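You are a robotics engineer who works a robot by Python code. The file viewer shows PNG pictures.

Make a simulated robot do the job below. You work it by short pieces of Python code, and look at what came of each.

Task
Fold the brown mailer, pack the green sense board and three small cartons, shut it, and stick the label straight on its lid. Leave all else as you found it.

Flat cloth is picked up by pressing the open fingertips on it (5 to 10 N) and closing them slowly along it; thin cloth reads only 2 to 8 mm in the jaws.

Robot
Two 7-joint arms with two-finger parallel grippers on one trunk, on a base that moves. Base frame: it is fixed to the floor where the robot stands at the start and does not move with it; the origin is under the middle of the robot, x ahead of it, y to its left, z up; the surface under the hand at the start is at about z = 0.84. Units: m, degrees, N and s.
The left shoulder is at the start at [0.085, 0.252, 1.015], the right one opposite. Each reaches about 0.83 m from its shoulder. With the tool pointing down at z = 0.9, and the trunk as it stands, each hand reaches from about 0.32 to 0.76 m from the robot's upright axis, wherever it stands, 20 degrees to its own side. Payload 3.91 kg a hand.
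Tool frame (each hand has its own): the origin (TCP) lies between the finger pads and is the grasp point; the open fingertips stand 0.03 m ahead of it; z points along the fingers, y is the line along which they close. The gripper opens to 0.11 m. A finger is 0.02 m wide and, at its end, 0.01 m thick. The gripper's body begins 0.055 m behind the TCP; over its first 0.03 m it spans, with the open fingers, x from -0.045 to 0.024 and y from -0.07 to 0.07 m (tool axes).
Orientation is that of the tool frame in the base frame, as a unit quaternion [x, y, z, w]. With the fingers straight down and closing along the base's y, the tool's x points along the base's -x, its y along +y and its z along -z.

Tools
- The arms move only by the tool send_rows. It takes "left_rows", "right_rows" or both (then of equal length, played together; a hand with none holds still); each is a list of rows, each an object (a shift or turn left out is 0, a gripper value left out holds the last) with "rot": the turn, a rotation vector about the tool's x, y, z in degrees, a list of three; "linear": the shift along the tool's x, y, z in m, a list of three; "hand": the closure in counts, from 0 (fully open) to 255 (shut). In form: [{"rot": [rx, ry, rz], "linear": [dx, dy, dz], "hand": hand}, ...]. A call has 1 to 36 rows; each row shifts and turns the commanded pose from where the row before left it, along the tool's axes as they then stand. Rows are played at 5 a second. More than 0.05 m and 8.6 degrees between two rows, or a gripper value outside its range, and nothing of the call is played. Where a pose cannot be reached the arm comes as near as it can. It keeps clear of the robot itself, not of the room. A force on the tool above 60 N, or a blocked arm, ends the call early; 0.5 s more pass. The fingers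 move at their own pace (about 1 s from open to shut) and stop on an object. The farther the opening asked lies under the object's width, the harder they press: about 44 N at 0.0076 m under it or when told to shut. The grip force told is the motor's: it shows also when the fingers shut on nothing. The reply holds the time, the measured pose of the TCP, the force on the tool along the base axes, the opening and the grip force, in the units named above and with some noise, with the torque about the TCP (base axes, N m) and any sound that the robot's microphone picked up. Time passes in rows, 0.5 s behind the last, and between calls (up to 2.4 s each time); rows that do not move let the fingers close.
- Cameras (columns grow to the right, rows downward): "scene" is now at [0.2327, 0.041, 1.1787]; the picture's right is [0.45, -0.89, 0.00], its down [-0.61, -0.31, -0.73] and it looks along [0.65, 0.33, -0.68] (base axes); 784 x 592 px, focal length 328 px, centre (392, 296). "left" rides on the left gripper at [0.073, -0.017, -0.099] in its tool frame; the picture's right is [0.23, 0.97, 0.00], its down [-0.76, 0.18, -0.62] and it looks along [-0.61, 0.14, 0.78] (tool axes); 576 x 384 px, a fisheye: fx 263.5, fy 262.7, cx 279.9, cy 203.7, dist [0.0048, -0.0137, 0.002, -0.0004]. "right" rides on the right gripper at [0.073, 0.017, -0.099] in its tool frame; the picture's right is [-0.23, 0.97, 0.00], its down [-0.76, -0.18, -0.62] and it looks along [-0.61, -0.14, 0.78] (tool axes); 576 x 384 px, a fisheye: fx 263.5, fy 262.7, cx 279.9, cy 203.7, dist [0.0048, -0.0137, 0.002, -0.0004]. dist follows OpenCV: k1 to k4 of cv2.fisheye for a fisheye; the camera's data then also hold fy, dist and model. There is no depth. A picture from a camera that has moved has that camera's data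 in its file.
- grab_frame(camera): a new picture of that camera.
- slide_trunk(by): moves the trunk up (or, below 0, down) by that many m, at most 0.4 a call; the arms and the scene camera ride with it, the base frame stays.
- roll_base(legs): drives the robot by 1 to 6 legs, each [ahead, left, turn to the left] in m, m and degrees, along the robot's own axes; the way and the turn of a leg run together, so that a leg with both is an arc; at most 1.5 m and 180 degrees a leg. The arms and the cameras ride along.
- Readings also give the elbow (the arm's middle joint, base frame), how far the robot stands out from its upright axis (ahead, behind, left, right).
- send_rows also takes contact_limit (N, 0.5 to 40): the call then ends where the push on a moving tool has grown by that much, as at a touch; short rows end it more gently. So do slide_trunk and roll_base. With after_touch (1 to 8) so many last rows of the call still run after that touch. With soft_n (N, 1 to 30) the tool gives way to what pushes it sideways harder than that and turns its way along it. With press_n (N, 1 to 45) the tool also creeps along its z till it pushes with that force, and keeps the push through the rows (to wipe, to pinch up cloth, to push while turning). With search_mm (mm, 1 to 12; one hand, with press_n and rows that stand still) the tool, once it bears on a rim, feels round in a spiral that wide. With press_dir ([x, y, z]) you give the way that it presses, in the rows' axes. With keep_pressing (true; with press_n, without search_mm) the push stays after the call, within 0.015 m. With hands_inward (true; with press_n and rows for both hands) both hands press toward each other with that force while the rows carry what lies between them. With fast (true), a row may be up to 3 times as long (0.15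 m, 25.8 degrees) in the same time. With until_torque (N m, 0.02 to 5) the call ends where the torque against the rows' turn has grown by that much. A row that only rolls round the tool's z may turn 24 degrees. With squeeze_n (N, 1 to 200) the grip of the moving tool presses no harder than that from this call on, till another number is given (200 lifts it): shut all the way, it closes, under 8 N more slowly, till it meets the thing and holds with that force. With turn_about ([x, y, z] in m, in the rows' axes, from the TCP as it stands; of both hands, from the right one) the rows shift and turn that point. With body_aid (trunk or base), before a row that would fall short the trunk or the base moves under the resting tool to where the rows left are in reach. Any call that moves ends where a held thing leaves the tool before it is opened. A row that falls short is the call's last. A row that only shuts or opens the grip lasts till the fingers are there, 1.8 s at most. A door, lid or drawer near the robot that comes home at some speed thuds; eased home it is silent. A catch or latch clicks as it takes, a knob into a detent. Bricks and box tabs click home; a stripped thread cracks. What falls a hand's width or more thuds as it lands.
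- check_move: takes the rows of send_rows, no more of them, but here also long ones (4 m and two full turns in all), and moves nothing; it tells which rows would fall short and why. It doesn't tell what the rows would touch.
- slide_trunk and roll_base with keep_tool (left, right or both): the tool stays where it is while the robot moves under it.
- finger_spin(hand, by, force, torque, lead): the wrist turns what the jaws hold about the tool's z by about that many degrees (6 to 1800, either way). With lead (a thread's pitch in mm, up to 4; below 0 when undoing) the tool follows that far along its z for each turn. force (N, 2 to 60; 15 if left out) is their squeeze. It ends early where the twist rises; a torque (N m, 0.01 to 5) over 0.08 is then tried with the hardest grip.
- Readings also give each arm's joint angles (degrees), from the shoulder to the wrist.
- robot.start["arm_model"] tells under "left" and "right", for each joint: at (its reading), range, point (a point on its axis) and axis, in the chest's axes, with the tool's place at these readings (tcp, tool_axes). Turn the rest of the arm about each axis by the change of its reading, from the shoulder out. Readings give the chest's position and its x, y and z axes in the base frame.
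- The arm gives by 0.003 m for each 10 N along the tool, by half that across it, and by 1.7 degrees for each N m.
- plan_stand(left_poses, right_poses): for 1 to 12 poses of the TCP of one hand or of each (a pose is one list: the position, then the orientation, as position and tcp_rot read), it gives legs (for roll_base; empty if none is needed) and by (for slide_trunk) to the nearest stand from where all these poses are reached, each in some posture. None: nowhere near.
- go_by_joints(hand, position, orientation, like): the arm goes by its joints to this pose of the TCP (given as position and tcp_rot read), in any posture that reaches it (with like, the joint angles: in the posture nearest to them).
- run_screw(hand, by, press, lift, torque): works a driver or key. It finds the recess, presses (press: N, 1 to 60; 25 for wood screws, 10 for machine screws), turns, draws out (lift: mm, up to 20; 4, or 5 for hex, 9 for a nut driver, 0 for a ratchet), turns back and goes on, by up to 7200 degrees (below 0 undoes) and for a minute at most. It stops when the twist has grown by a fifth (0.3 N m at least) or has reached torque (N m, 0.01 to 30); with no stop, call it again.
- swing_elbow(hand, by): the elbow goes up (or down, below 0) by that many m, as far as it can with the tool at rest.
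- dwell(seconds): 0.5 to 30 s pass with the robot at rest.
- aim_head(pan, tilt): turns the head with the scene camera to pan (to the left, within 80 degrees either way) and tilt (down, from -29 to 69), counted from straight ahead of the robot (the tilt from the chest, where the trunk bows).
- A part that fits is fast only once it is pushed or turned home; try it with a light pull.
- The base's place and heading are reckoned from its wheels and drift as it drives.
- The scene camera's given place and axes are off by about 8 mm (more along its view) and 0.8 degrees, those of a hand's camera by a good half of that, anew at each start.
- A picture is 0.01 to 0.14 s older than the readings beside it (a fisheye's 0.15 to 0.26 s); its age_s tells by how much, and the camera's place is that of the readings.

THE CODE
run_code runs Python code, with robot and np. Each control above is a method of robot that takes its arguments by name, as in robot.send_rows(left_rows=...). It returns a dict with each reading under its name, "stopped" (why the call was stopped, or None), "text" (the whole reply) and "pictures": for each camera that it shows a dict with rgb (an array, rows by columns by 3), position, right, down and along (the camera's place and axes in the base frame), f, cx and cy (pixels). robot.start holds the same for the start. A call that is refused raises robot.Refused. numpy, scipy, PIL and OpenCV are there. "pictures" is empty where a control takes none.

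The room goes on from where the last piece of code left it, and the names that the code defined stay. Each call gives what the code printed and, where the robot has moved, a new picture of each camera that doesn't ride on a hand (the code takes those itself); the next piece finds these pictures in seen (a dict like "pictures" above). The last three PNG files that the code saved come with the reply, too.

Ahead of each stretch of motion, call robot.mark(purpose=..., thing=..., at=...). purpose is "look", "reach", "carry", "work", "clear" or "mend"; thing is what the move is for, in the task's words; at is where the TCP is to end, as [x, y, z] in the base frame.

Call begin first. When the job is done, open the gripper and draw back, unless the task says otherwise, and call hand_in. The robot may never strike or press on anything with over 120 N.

Request:
begin()

```text
The code runs in /workdir/runs/start0.
time_s: 0.0
left_position: [0.4361, 0.3187, 1.0371]
left_tcp_rot: [-0.002, 1.0, -0.001, 0.001]
left_force: [0.3, -0.3, 0.1]
left_torque: [-0.04, 0.0, -0.03]
left_width: 0.1098
left_grip_force: 0.1
left_joint angles: [145.1, 60.8, -76.3, 110.2, 111.8, -115.2, 55.6]
left_elbow: [0.2602, 0.5293, 1.0897]
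right_position: [0.4278, -0.063, 1.0123]
right_tcp_rot: [0.0, 1.0, 0.0, 0.0]
right_force: [0.6, 0.7, 0.2]
right_torque: [0.02, 0.0, -0.01]
right_width: 0.11
right_grip_force: 0.1
right_joint angles: [131.3, 19.7, -63.8, 106.0, -75.2, 115.2, -88.9]
right_elbow: [0.4064, -0.3371, 1.065]
trunk travel left (down, up): [-0.275, 0.239]
robot x, y, heading: [-0.0005, -0.0008, 0.0]
stands out: [0.489, 0.319, 0.601, 0.407]
chest position: [0.0681, -0.0002, 1.0269]
chest axes: [[0.82, 0.0, -0.5723], [0.0, 1.0, 0.0], [0.5723, 0.0, 0.82]]
head pan, tilt: [26.9, 42.9]
at 0 s; pictures: scene
```

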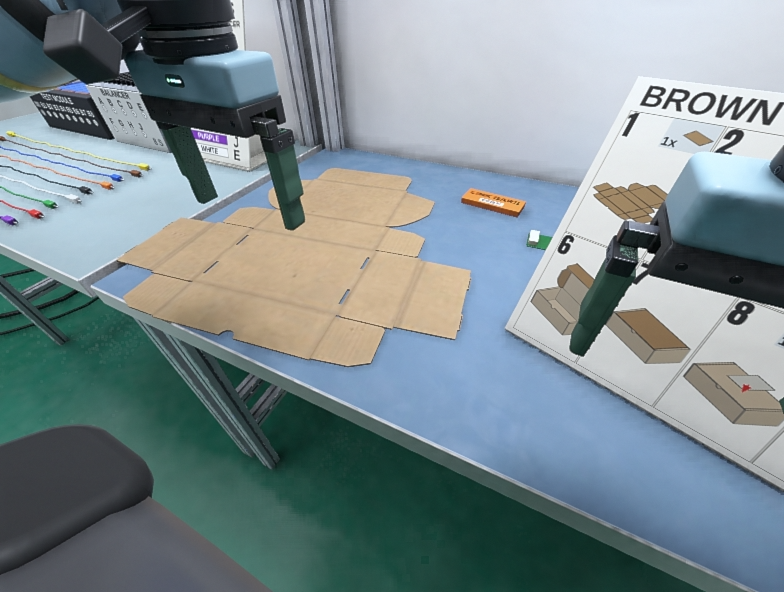

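```python
from PIL import Image
import json
print({k:v for k,v in robot.start.items() if k not in('pictures','text')})
P={}
for c in ['scene','left','right']:
    r=robot.grab_frame(camera=c)
    p=r['pictures'][c]; P[c]=p
    print(c,{k:v for k,v in p.items() if k!='rgb'})
    im=Image.fromarray(p['rgb']); im=im.resize((im.width*2,im.height*2),Image.LANCZOS); im.save(f'{c}.png')
```

```text
{'stopped': None, 'time_s': 0.0, 'left_position': [0.4361, 0.3187, 1.0371], 'left_tcp_rot': [-0.002, 1.0, -0.001, 0.001], 'left_force': [0.3, -0.3, 0.1], 'left_torque': [-0.04, 0.0, -0.03], 'left_width': 0.1098, 'left_grip_force': 0.1, 'left_joint angles': [145.1, 60.8, -76.3, 110.2, 111.8, -115.2, 55.6], 'left_elbow': [0.2602, 0.5293, 1.0897], 'right_position': [0.4278, -0.063, 1.0123], 'right_tcp_rot': [0.0, 1.0, 0.0, 0.0], 'right_force': [0.6, 0.7, 0.2], 'right_torque': [0.02, 0.0, -0.01], 'right_width': 0.11, 'right_grip_force': 0.1, 'right_joint angles': [131.3, 19.7, -63.8, 106.0, -75.2, 115.2, -88.9], 'right_elbow': [0.4064, -0.3371, 1.065], 'trunk travel left (down, up)': [-0.275, 0.239], 'robot x, y, heading': [-0.0005, -0.0008, 0.0], 'stands out': [0.489, 0.319, 0.601, 0.407], 'chest position': [0.0681, -0.0002, 1.0269], 'chest axes': [[0.82, 0.0, -0.5723], [0.0, 1.0, 0.0], [0.5723, 0.0, 0.82]], 'head pan, tilt': [26.9, 42.9], 'arm_model': {'left': {'at': [145.15, 60.81, -76.32, 110.21, 111.84, -115.17, 55.62], 'range': [[-66.0, 170.0], [-23.0, 147.0], [-147.0, 147.0], [2.0, 144.0], [-164.0, 164.0], [-115.0, 115.0], [-172.0, 172.0]], 'point': [[0.02, 0.182, 0.0], [0.02, 0.252, 0.0], [0.0478, 0.3392, 0.04], [0.1215, 0.5283, 0.1581], [0.1497, 0.4746, 0.2411], [0.1866, 0.3187, 0.3752], [0.218, 0.3187, 0.3301]], 'axis': [[0.0, -1.0, 0.0], [-0.8206, 0.0, 0.5715], [-0.2787, -0.873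, -0.4002], [0.9153, -0.1153, -0.3858], [-0.1765, 0.7463, -0.6418], [-0.6765, -0.5656, -0.4716], [-0.572, 0.0003, 0.8202]], 'slides': [False, False, False, False, False, False, False], 'tcp': [0.2952, 0.3187, 0.2193], 'tool_axes': [[-0.8202, -0.0011, -0.572], [-0.0008, 1.0, -0.0009], [0.572, -0.0003, -0.8202]]}, 'right': {'at': [131.31, 19.66, -63.79, 106.04, -75.22, 115.16, -88.9], 'range': [[-66.0, 170.0], [-23.0, 147.0], [-147.0, 147.0], [2.0, 144.0], [-164.0, 164.0], [-115.0, 115.0], [-172.0, 172.0]], 'point': [[0.02, -0.182, 0.0], [0.02, -0.252, 0.0], [0.0906, -0.2856, 0.0621], [0.2535, -0.3386, 0.2228], [0.248, -0.2523, 0.2784], [0.1941, -0.0633, 0.3491], [0.2256, -0.0633, 0.3041]], 'axis': [[0.0, -1.0, 0.0], [0.6601, 0.0, -0.7512], [0.7074, -0.3364, 0.6217], [-0.7038, -0.4159, 0.5759], [-0.2578, 0.905, 0.3385], [-0.8196, -0.0192, -0.5726], [0.5727, 0.0, -0.8198]], 'slides': [False, False, False, False, False, False, False], 'tcp': [0.303, -0.0633, 0.1934], 'tool_axes': [[-0.8198, 0.0, -0.5727], [0.0, 1.0, 0.0], [0.5727, 0.0, -0.8198]]}}}
scene {'position': array([0.2327, 0.041 , 1.1787]), 'right': array([ 0.453 , -0.8915,  0.    ]), 'down': array([-0.6069, -0.3084, -0.7325]), 'along': array([ 0.653 ,  0.3318, -0.6808]), 'f': 327.5, 'cx': 392.0, 'cy': 296.0, 'age_s': 0.119}
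left {'position': array([0.3638, 0.3015, 1.136 ]), 'right': array([-2.281e-01,  9.737e-01, -7.000e-04]), 'down': array([0.762 , 0.1789, 0.6223]), 'along': array([ 0.6061,  0.1415, -0.7828]), 'f': 263.5, 'cx': 279.9, 'cy': 203.7, 'fy': 262.7, 'dist': array([ 0.0048, -0.0137,  0.002 , -0.0004]), 'model': 'fisheye', 'age_s': 0.229}
right {'position': array([ 0.3549, -0.0466,  1.1117]), 'right': array([ 0.229 ,  0.9734, -0.001 ]), 'down': array([ 0.761 , -0.1784,  0.6237]), 'along': array([ 0.607 , -0.1436, -0.7816]), 'f': 263.5, 'cx': 279.9, 'cy': 203.7, 'fy': 262.7, 'dist': array([ 0.0048, -0.0137,  0.002 , -0.0004]), 'model': 'fisheye', 'age_s': 0.224}
at 0 s; pictures: scene.png, left.png, right.png
```

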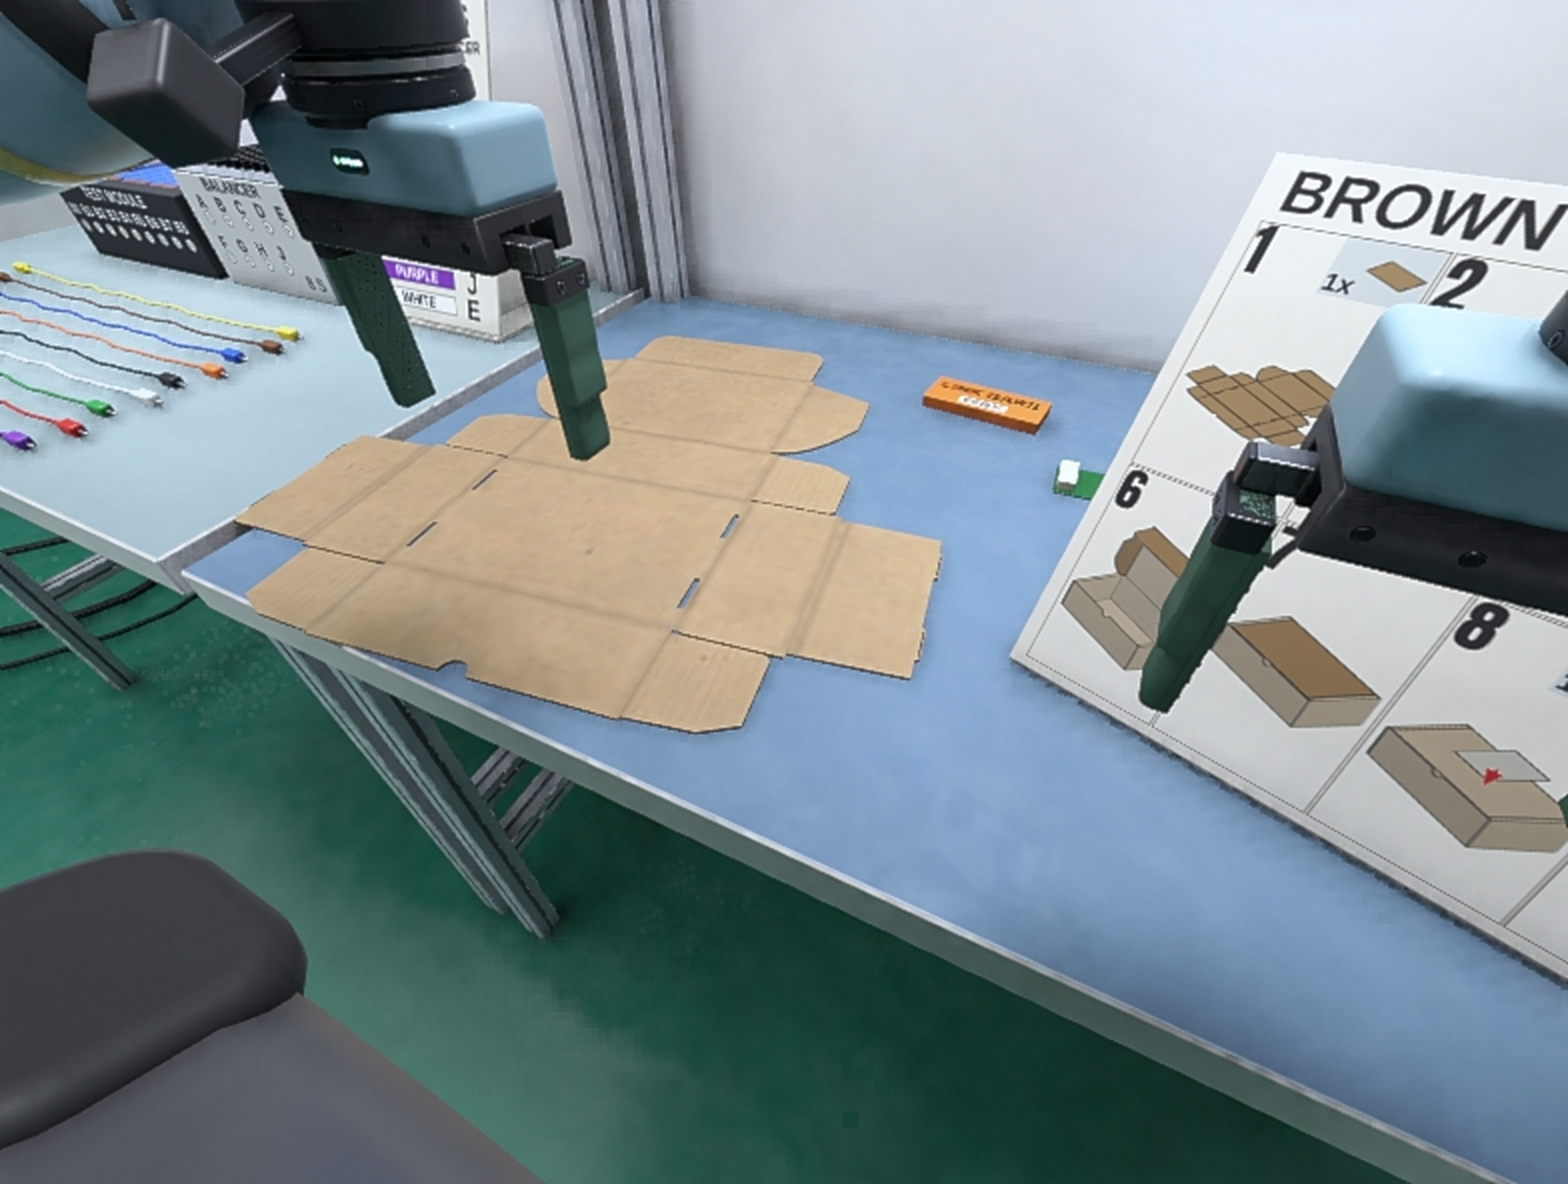

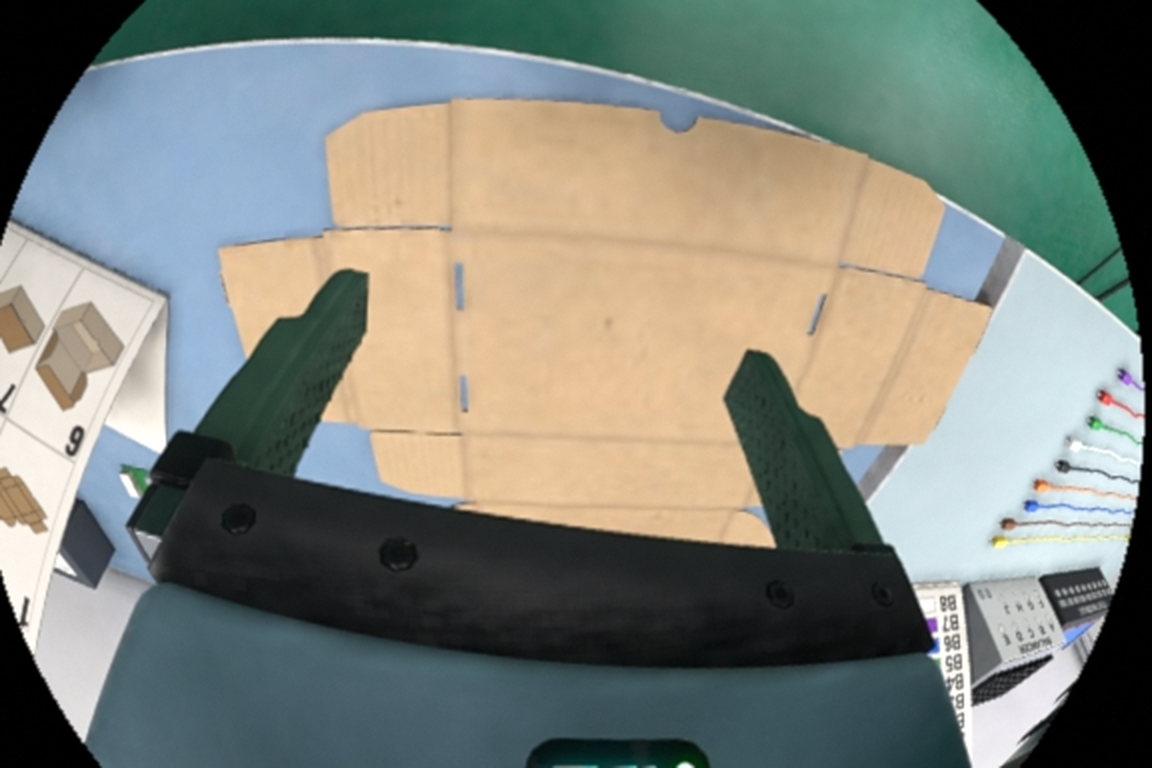

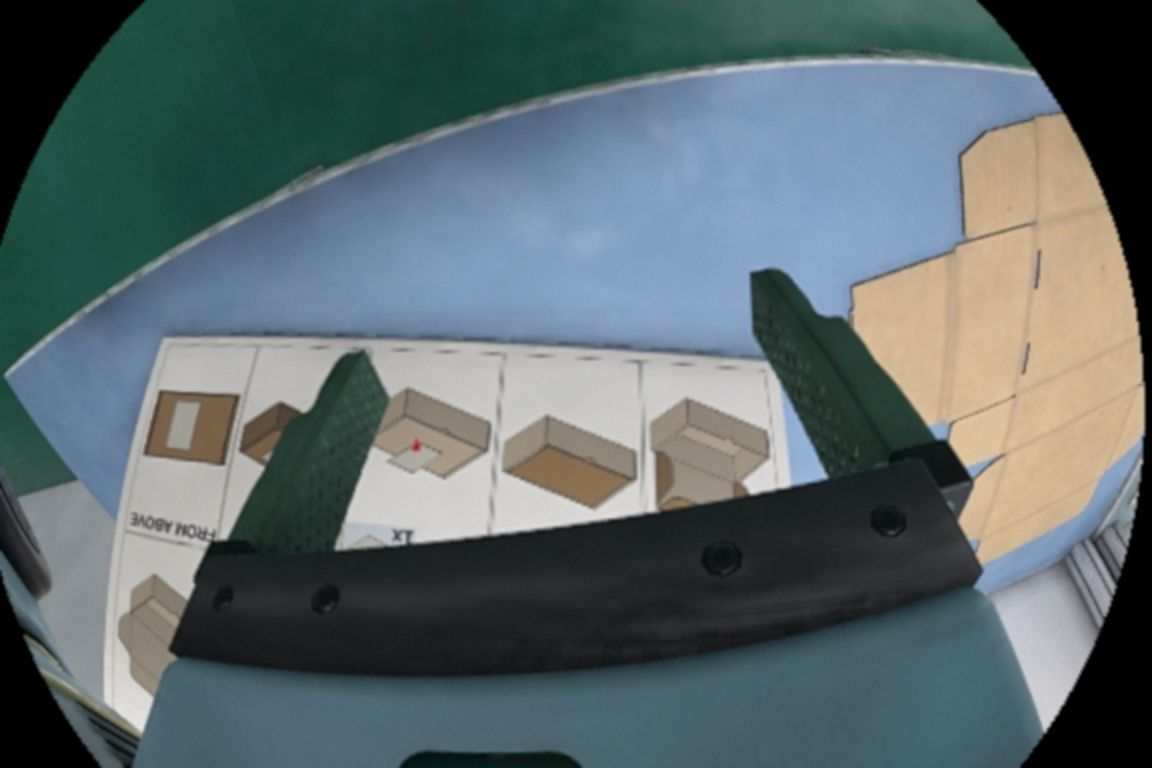

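```python
def save(p,name,s=2,crop=None):
    im=Image.fromarray(p['rgb'])
    if crop: im=im.crop(crop)
    im=im.resize((int(im.width*s),int(im.height*s)),Image.LANCZOS); im.save(name)
P0=dict(P)
robot.mark(purpose='look',thing='instruction board and things to pack',at=[0.4278,-0.063,1.0123])
r=robot.aim_head(pan=-20,tilt=28)
print(r['text'])
p=robot.grab_frame(camera='scene')['pictures']['scene']; S1=p
save(p,'a.png')
```

```text
time_s: 1.6
left_position: [0.4361, 0.3187, 1.0371]
left_tcp_rot: [-0.002, 1.0, -0.001, 0.001]
left_force: [-0.6, 0.3, -0.1]
left_torque: [0.04, 0.04, 0.01]
left_width: 0.1098
left_grip_force: 0.1
left_joint angles: [145.1, 60.8, -76.3, 110.2, 111.8, -115.2, 55.6]
left_elbow: [0.2602, 0.5293, 1.0897]
right_position: [0.4278, -0.063, 1.0123]
right_tcp_rot: [0.0, 1.0, 0.0, 0.0]
right_force: [0.3, -0.6, 0.6]
right_torque: [0.0, -0.02, 0.01]
right_width: 0.11
right_grip_force: 0.1
right_joint angles: [131.3, 19.7, -63.8, 106.0, -75.2, 115.2, -88.9]
right_elbow: [0.4064, -0.3371, 1.065]
trunk travel left (down, up): [-0.275, 0.239]
robot x, y, heading: [-0.0005, -0.0008, 0.0]
stands out: [0.489, 0.319, 0.601, 0.407]
chest position: [0.0681, -0.0002, 1.0269]
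chest axes: [[0.82, 0.0, -0.5723], [0.0, 1.0, 0.0], [0.5723, 0.0, 0.82]]
head pan, tilt: [-20.1, 28.0]
at 2 s; pictures: scene, a.png
```

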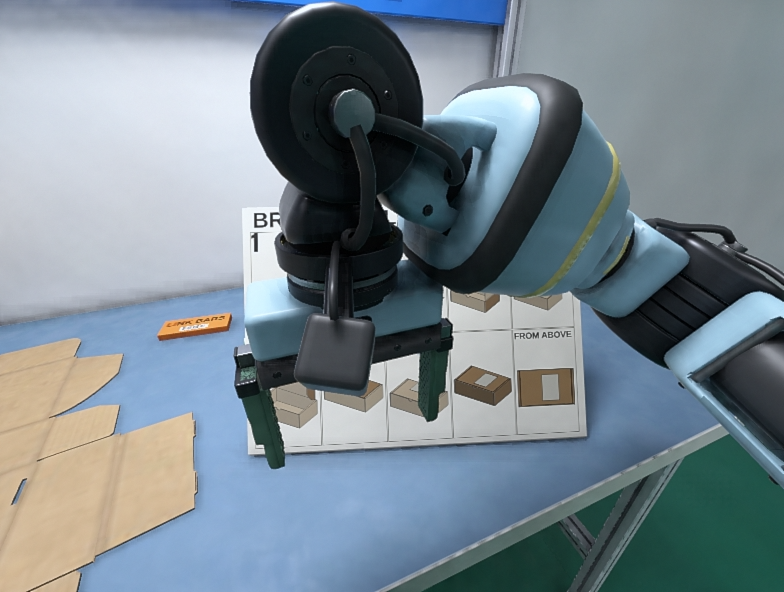

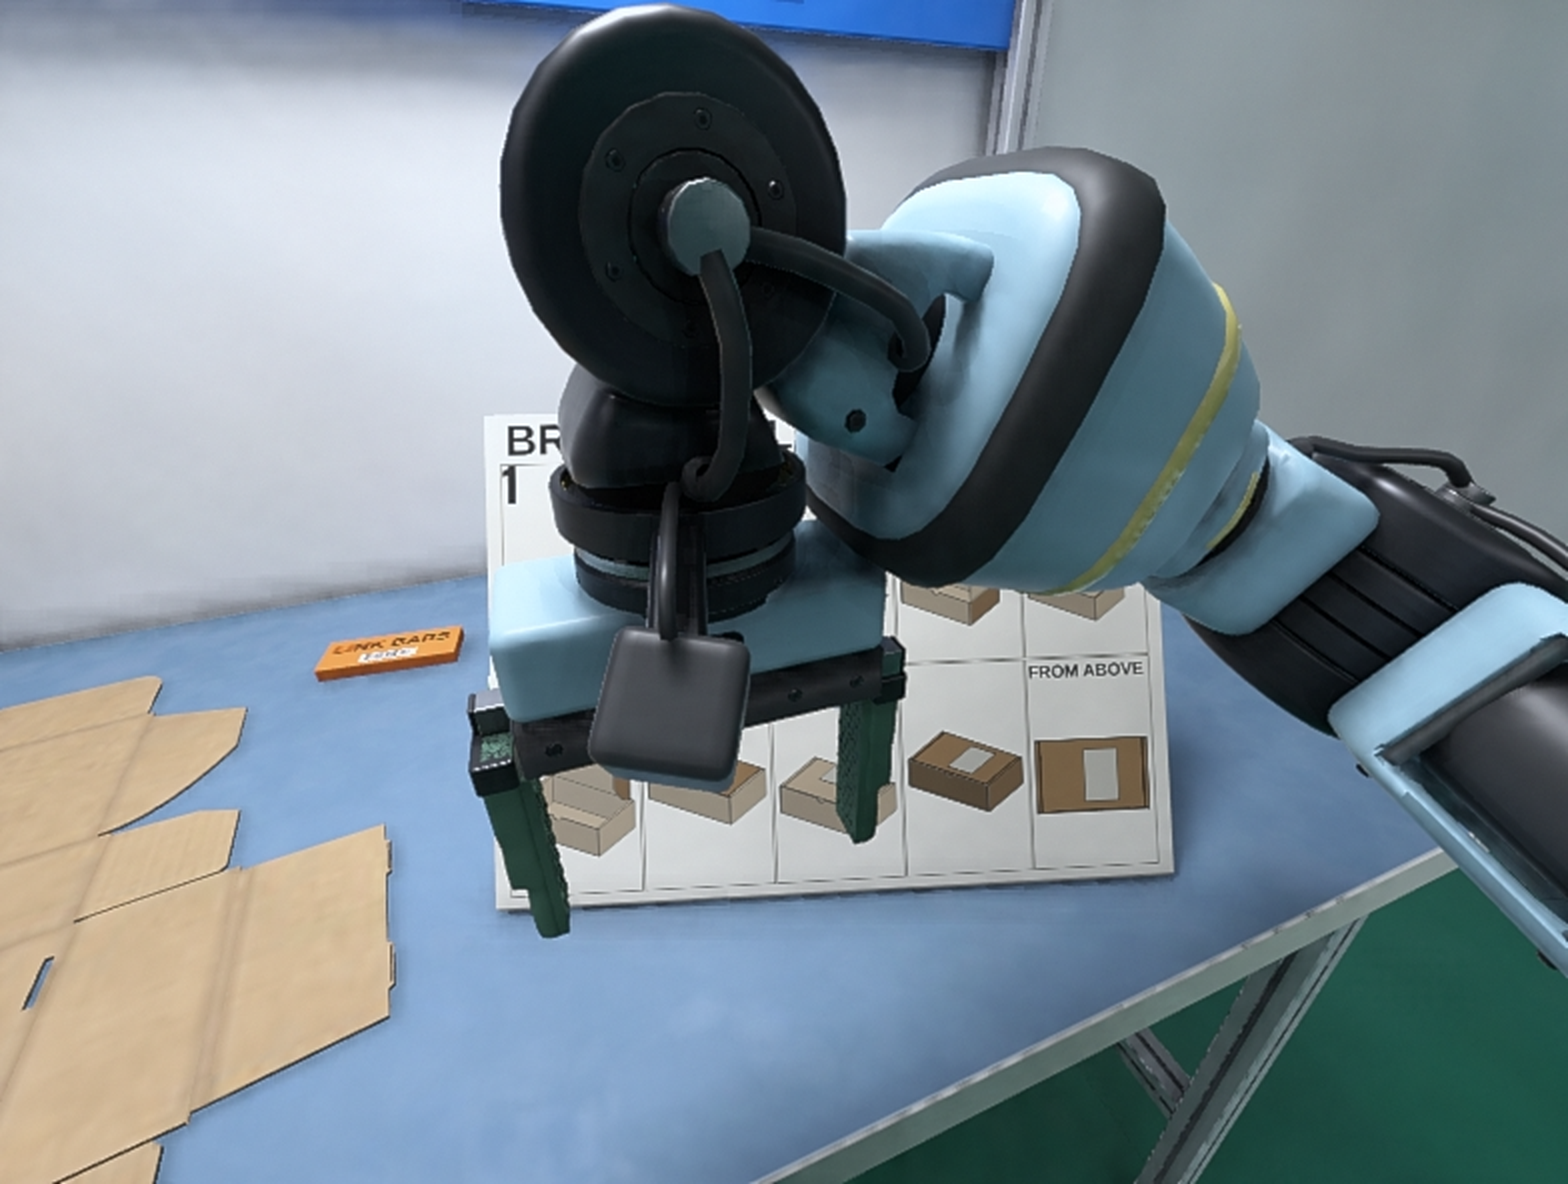

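```python
import cv2
from scipy.spatial.transform import Rotation as Rot, Slerp
def camR(p): 
    R=np.array([p['right'],p['down'],p['along']]).T
    U,_,Vt=np.linalg.svd(R); return U@Vt
def proj(p,X):
    X=np.atleast_2d(np.asarray(X,float)); c=(X-p['position'])@camR(p)
    if p.get('model')=='fisheye':
        r=np.hypot(c[:,0],c[:,1]); th=np.arctan2(r,c[:,2]); k=p['dist']
        td=th*(1+k[0]*th**2+k[1]*th**4+k[2]*th**6+k[3]*th**8)
        s=td/np.maximum(r,1e-9)
        return np.stack([p['f']*c[:,0]*s+p['cx'],p['fy']*c[:,1]*s+p['cy']],1)
    z=np.where(c[:,2]>1e-3,c[:,2],1e-3)
    return np.stack([p['f']*c[:,0]/z+p['cx'],p['f']*c[:,1]/z+p['cy']],1)
def ray(p,u,v):
    if p.get('model')=='fisheye':
        a=(u-p['cx'])/p['f']; b=(v-p['cy'])/p['fy']; td=np.hypot(a,b); k=p['dist']; th=td
        for i in range(30): th=td/(1+k[0]*th**2+k[1]*th**4+k[2]*th**6+k[3]*th**8)
        d=np.array([np.sin(th)*a/td,np.sin(th)*b/td,np.cos(th)])
    else:
        d=np.array([(u-p['cx'])/p['f'],(v-p['cy'])/p['f'],1.]); d/=np.linalg.norm(d)
    return camR(p)@d
def onz(p,u,v,z):
    d=ray(p,u,v); t=(z-p['position'][2])/d[2]; return p['position']+t*d
def tri(obs):
    A=np.zeros((3,3)); b=np.zeros(3)
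    for p,u,v in obs:
        d=ray(p,u,v); M=np.eye(3)-np.outer(d,d); A+=M; b+=M@p['position']
    X=np.linalg.solve(A,b)
    return X,[float(np.linalg.norm(np.cross(X-p['position'],ray(p,u,v)))) for p,u,v in obs]
def ortho(p,z,xr,yr,res=0.0006,name=None,grid=0.05):
    xs=np.arange(xr[1],xr[0],-res); ys=np.arange(yr[1],yr[0],-res)
    Xg,Yg=np.meshgrid(xs,ys,indexing='ij')
    uv=proj(p,np.stack([Xg.ravel(),Yg.ravel(),np.full(Xg.size,z)],1)).astype(np.float32)
    im=cv2.remap(p['rgb'],uv[:,0].reshape(Xg.shape),uv[:,1].reshape(Xg.shape),cv2.INTER_CUBIC)
    im=np.ascontiguousarray(im)
    if grid:
        for x in np.arange(np.ceil(xr[0]/grid)*grid,xr[1],grid):
            r=int((xr[1]-x)/res); cv2.line(im,(0,r),(12,r),(255,0,0),1); cv2.putText(im,f'{x:.2f}',(14,r+4),0,0.45,(255,0,0),1)
            for y in np.arange(np.ceil(yr[0]/grid)*grid,yr[1],grid):
                c=int((yr[1]-y)/res); cv2.drawMarker(im,(c,r),(255,0,0),cv2.MARKER_CROSS,7,1)
        for y in np.arange(np.ceil(yr[0]/grid)*grid,yr[1],grid):
            c=int((yr[1]-y)/res); cv2.putText(im,f'{y:.2f}',(c-18,14),0,0.45,(255,0,0),1)
    if name: Image.fromarray(im).save(name)
    return im
ortho(P0['scene'],0.84,(0.25,1.0),(-0.15,0.75),0.0007,'a.png')
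ortho(P0['left'],0.84,(0.25,1.0),(-0.15,0.75),0.0007,'b.png');
# triangulate a few
for nm,s,l in [('slotRnear',(689/2,594/2),(459/2,286/2)),('slotRfar',(731/2,526/2),(464/2,394/2)),('slotLnear',(423/2,533/2),(818/2,314/2)),('spot',(589/2,551/2),(609/2,324/2))]:
    print(nm,tri([(P0['scene'],*s),(P0['left'],*l)]))
```

```text
slotRnear (array([0.5181413 , 0.26993893, 0.83936095]), [0.004533198074520719, 0.00453319807452086])
slotRfar (array([0.60419353, 0.28390139, 0.83892402]), [0.005534807823151167, 0.005534807823151088])
slotLnear (array([0.47377069, 0.4991682 , 0.84942433]), [0.004874786458764987, 0.004874786458764957])
spot (array([0.52237676, 0.36819686, 0.84203208]), [0.004525179570623607, 0.004525179570623675])
at 2 s; pictures: a.png, b.png
```

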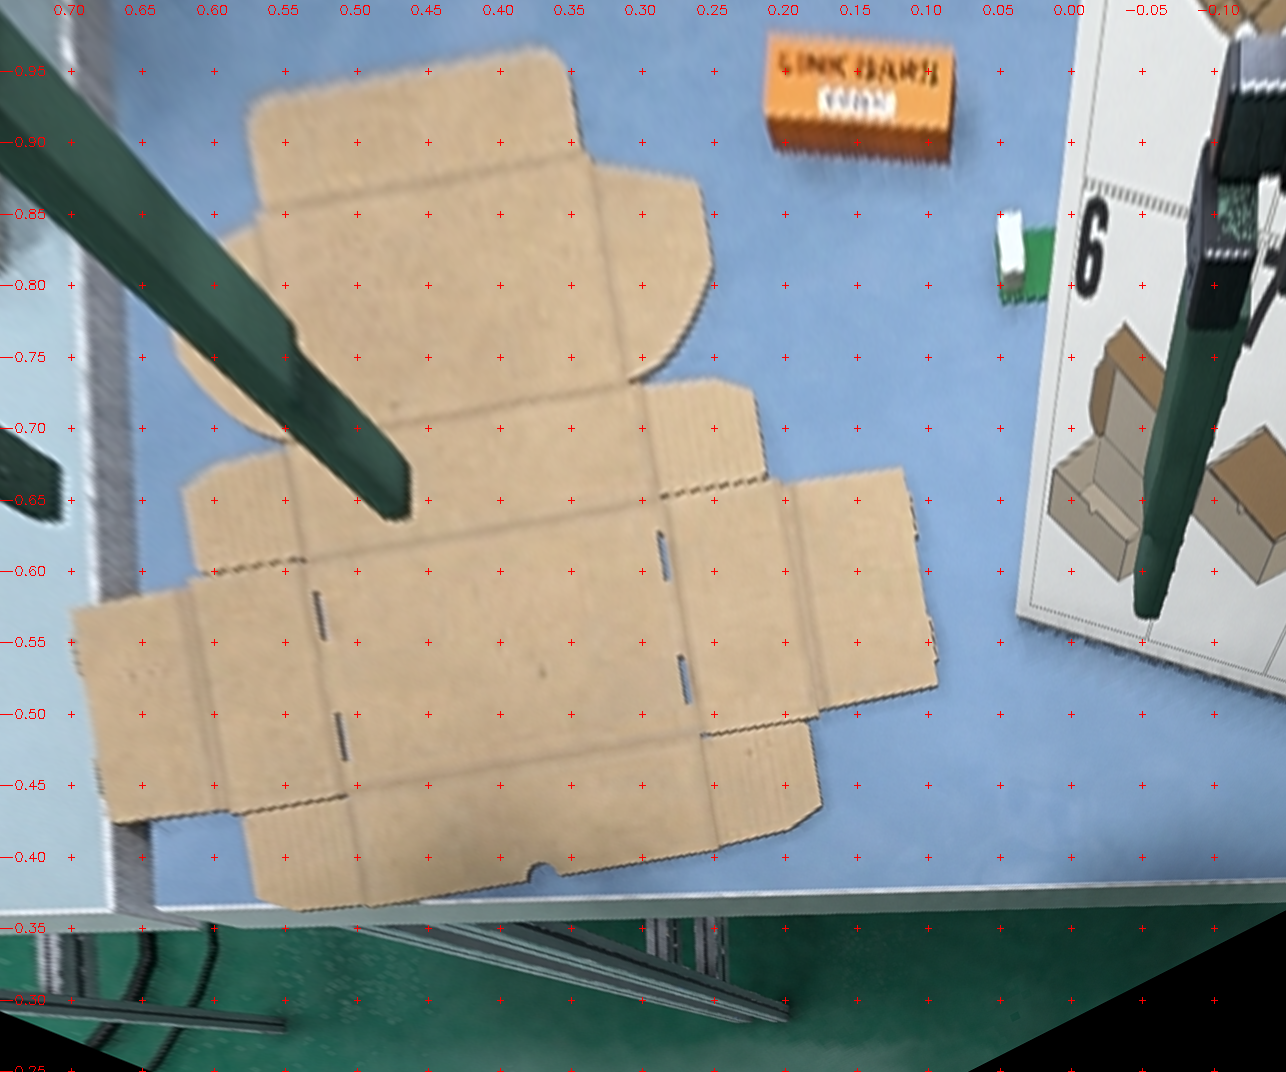

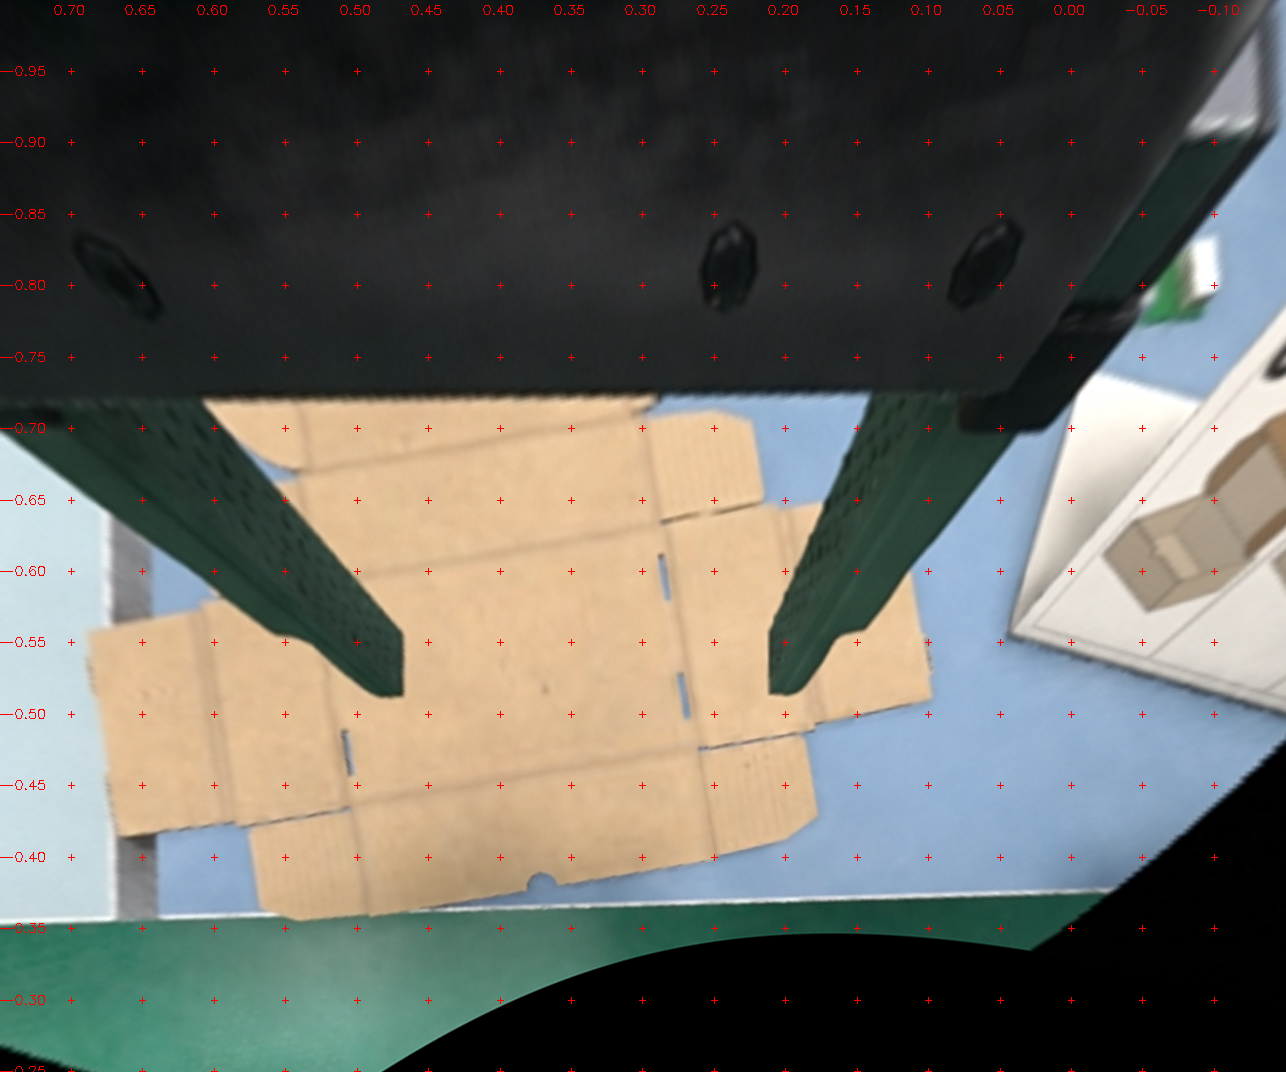

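```python
robot.mark(purpose='look',thing='floor left of the robot',at=[0.4361,0.3187,1.0371])
r=robot.aim_head(pan=75,tilt=50)
p=robot.grab_frame(camera='scene')['pictures']['scene']; S2=p
print({k:v for k,v in p.items() if k!='rgb'})
```

```text
{'position': array([0.1737, 0.0809, 1.168 ]), 'right': array([ 0.9656, -0.26  ,  0.    ]), 'down': array([-0.199 , -0.7389, -0.6437]), 'along': array([ 0.1674,  0.6216, -0.7652]), 'f': 327.5, 'cx': 392.0, 'cy': 296.0, 'age_s': 0.133}
at 4 s; pictures: scene
```

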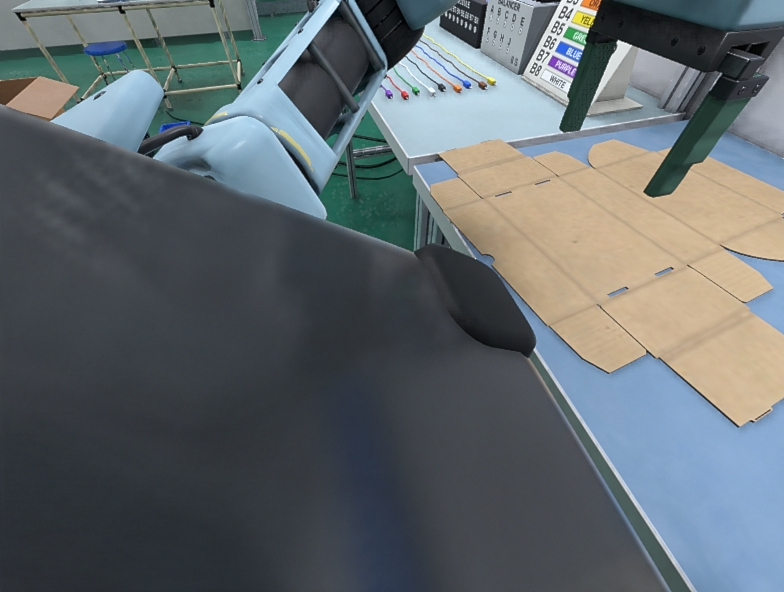

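```python
robot.mark(purpose='reach',thing='brown mailer blank',at=[0.436,0.68,1.037])
r=robot.roll_base(legs=[[0,0.36,0]],keep_tool='right')
print(r['text'])
robot.mark(purpose='look',thing='instruction board and things to pack',at=[0.4278,-0.063,1.0123])
r=robot.aim_head(pan=-35,tilt=30)
p=robot.grab_frame(camera='scene')['pictures']['scene']; S3=p
save(p,'a.png')
```

```text
time_s: 11.3
left_position: [0.4356, 0.6683, 1.0377]
left_tcp_rot: [-0.003, 1.0, 0.001, 0.0]
left_force: [-0.8, -0.3, -0.6]
left_torque: [0.0, 0.04, -0.02]
left_width: 0.1098
left_grip_force: 0.0
left_joint angles: [145.3, 60.8, -76.2, 110.1, 111.9, -115.3, 55.6]
left_elbow: [0.2579, 0.8786, 1.0849]
right_position: [0.4295, -0.0737, 1.0129]
right_tcp_rot: [-0.002, 1.0, -0.001, -0.001]
right_force: [0.1, 0.3, 0.9]
right_torque: [0.01, -0.01, 0.01]
right_width: 0.11
right_grip_force: 0.1
right_joint angles: [148.2, 74.7, -83.5, 107.8, -74.2, 115.3, -143.0]
right_elbow: [0.1935, -0.2178, 1.0645]
trunk travel left (down, up): [-0.274, 0.24]
robot x, y, heading: [-0.0038, 0.3474, 0.1]
stands out: [0.488, 0.319, 0.601, 0.633]
chest position: [0.0693, 0.3494, 1.0251]
chest axes: [[0.8195, 0.0034, -0.5731], [-0.0041, 1.0, 0.0001], [0.5731, 0.0022, 0.8195]]
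head pan, tilt: [74.9, 49.9]
at 14 s; pictures: scene, a.png
```

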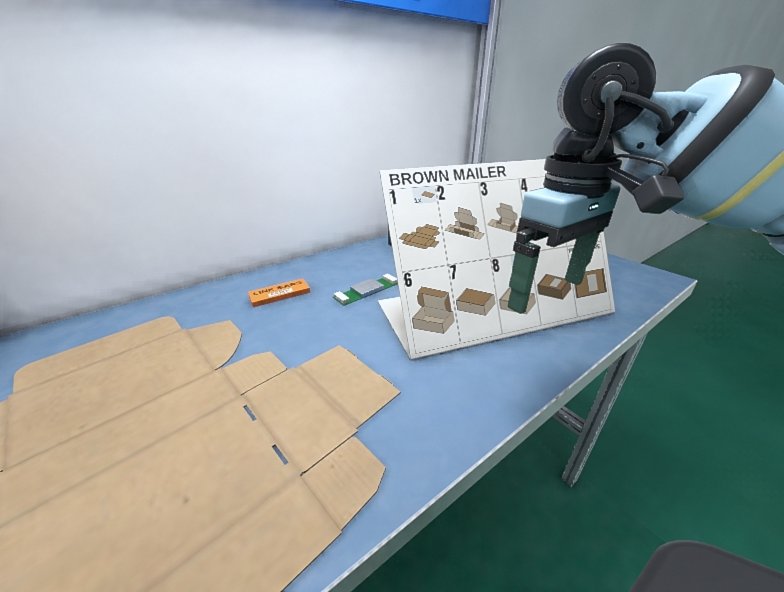

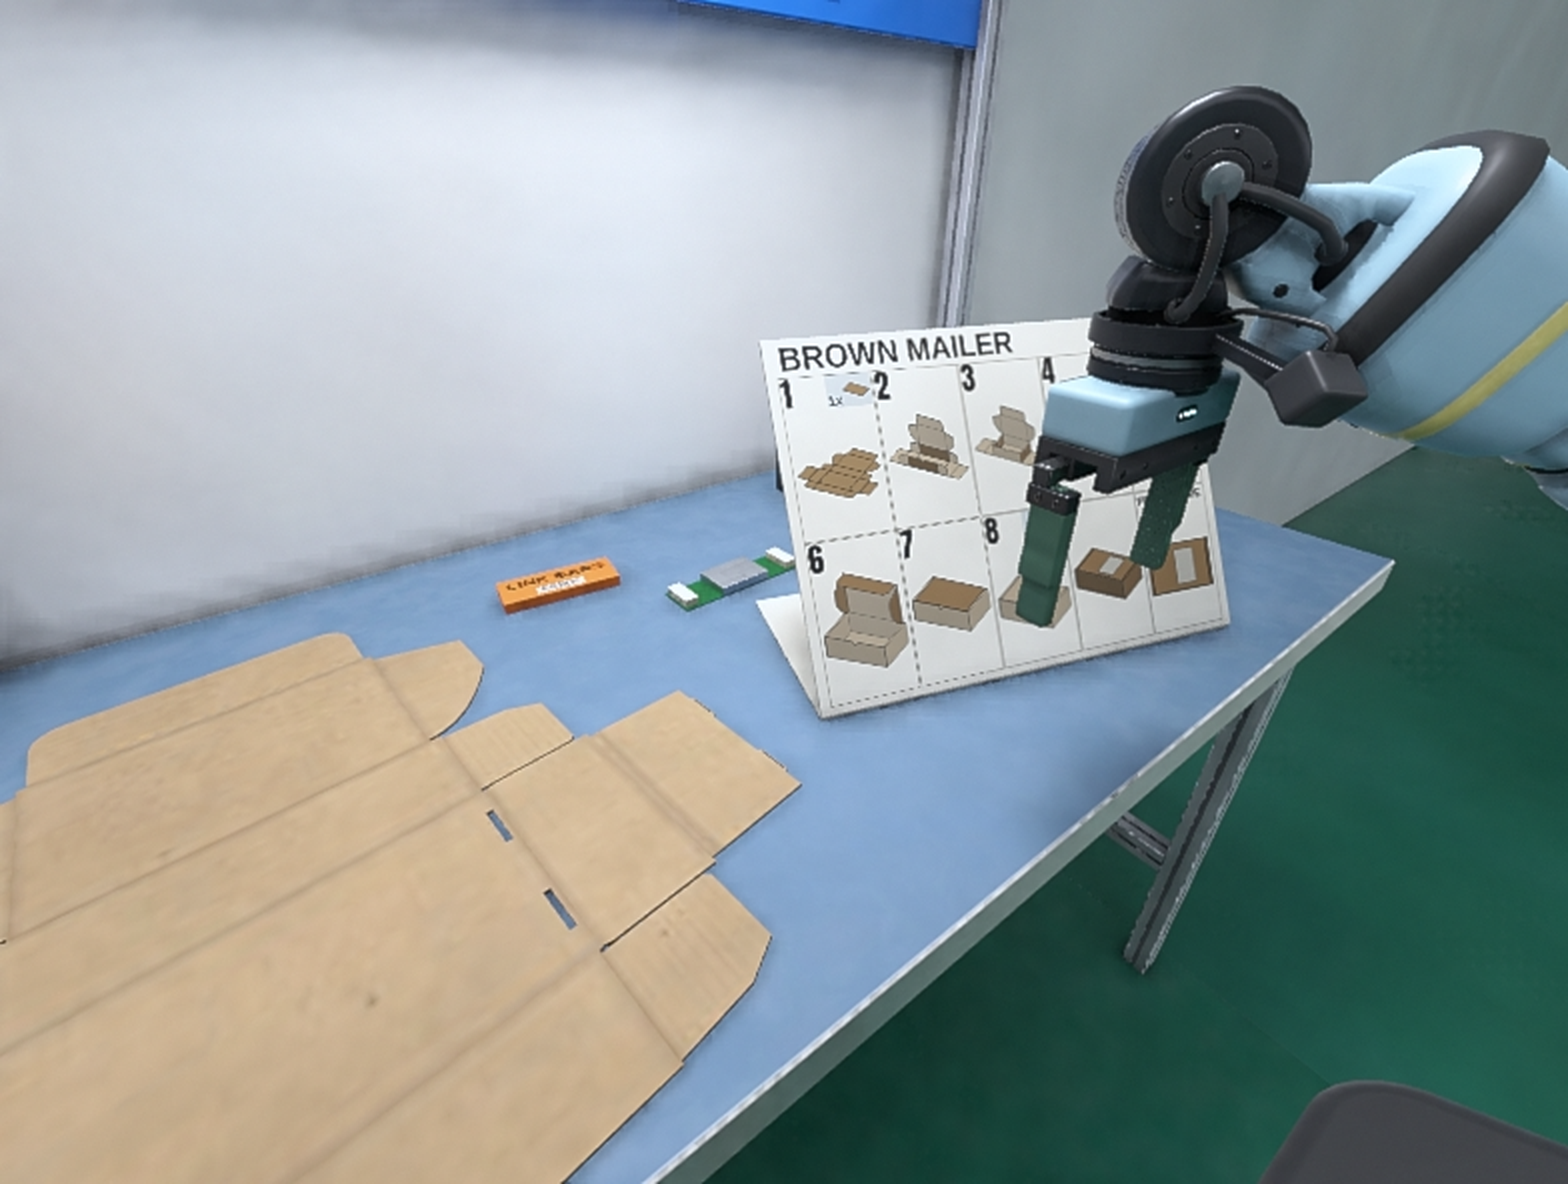

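```python
def grab(c): return robot.grab_frame(camera=c)['pictures'][c]
def grabavg(c,n=4):
    ps=[grab(c) for i in range(n)]
    p=dict(ps[-1]); p['rgb']=np.mean([q['rgb'].astype(np.float32) for q in ps],0).round().astype(np.uint8); return p
L1=grabavg('left'); S3=grabavg('scene')
save(L1,'a.png',2.5)
save(S3,'b.png',5,(370,150,630,370))
save(S3,'c.png',6,(230,210,430,340))
print({k:v for k,v in S3.items() if k!='rgb'})
```

```text
{'position': array([0.2347, 0.2926, 1.1992]), 'right': array([-0.5703, -0.8214,  0.    ]), 'down': array([-0.4108,  0.2853, -0.8659]), 'along': array([ 0.7113, -0.4939, -0.5002]), 'f': 327.5, 'cx': 392.0, 'cy': 296.0, 'age_s': 0.107}
at 14 s; pictures: a.png, b.png, c.png
```

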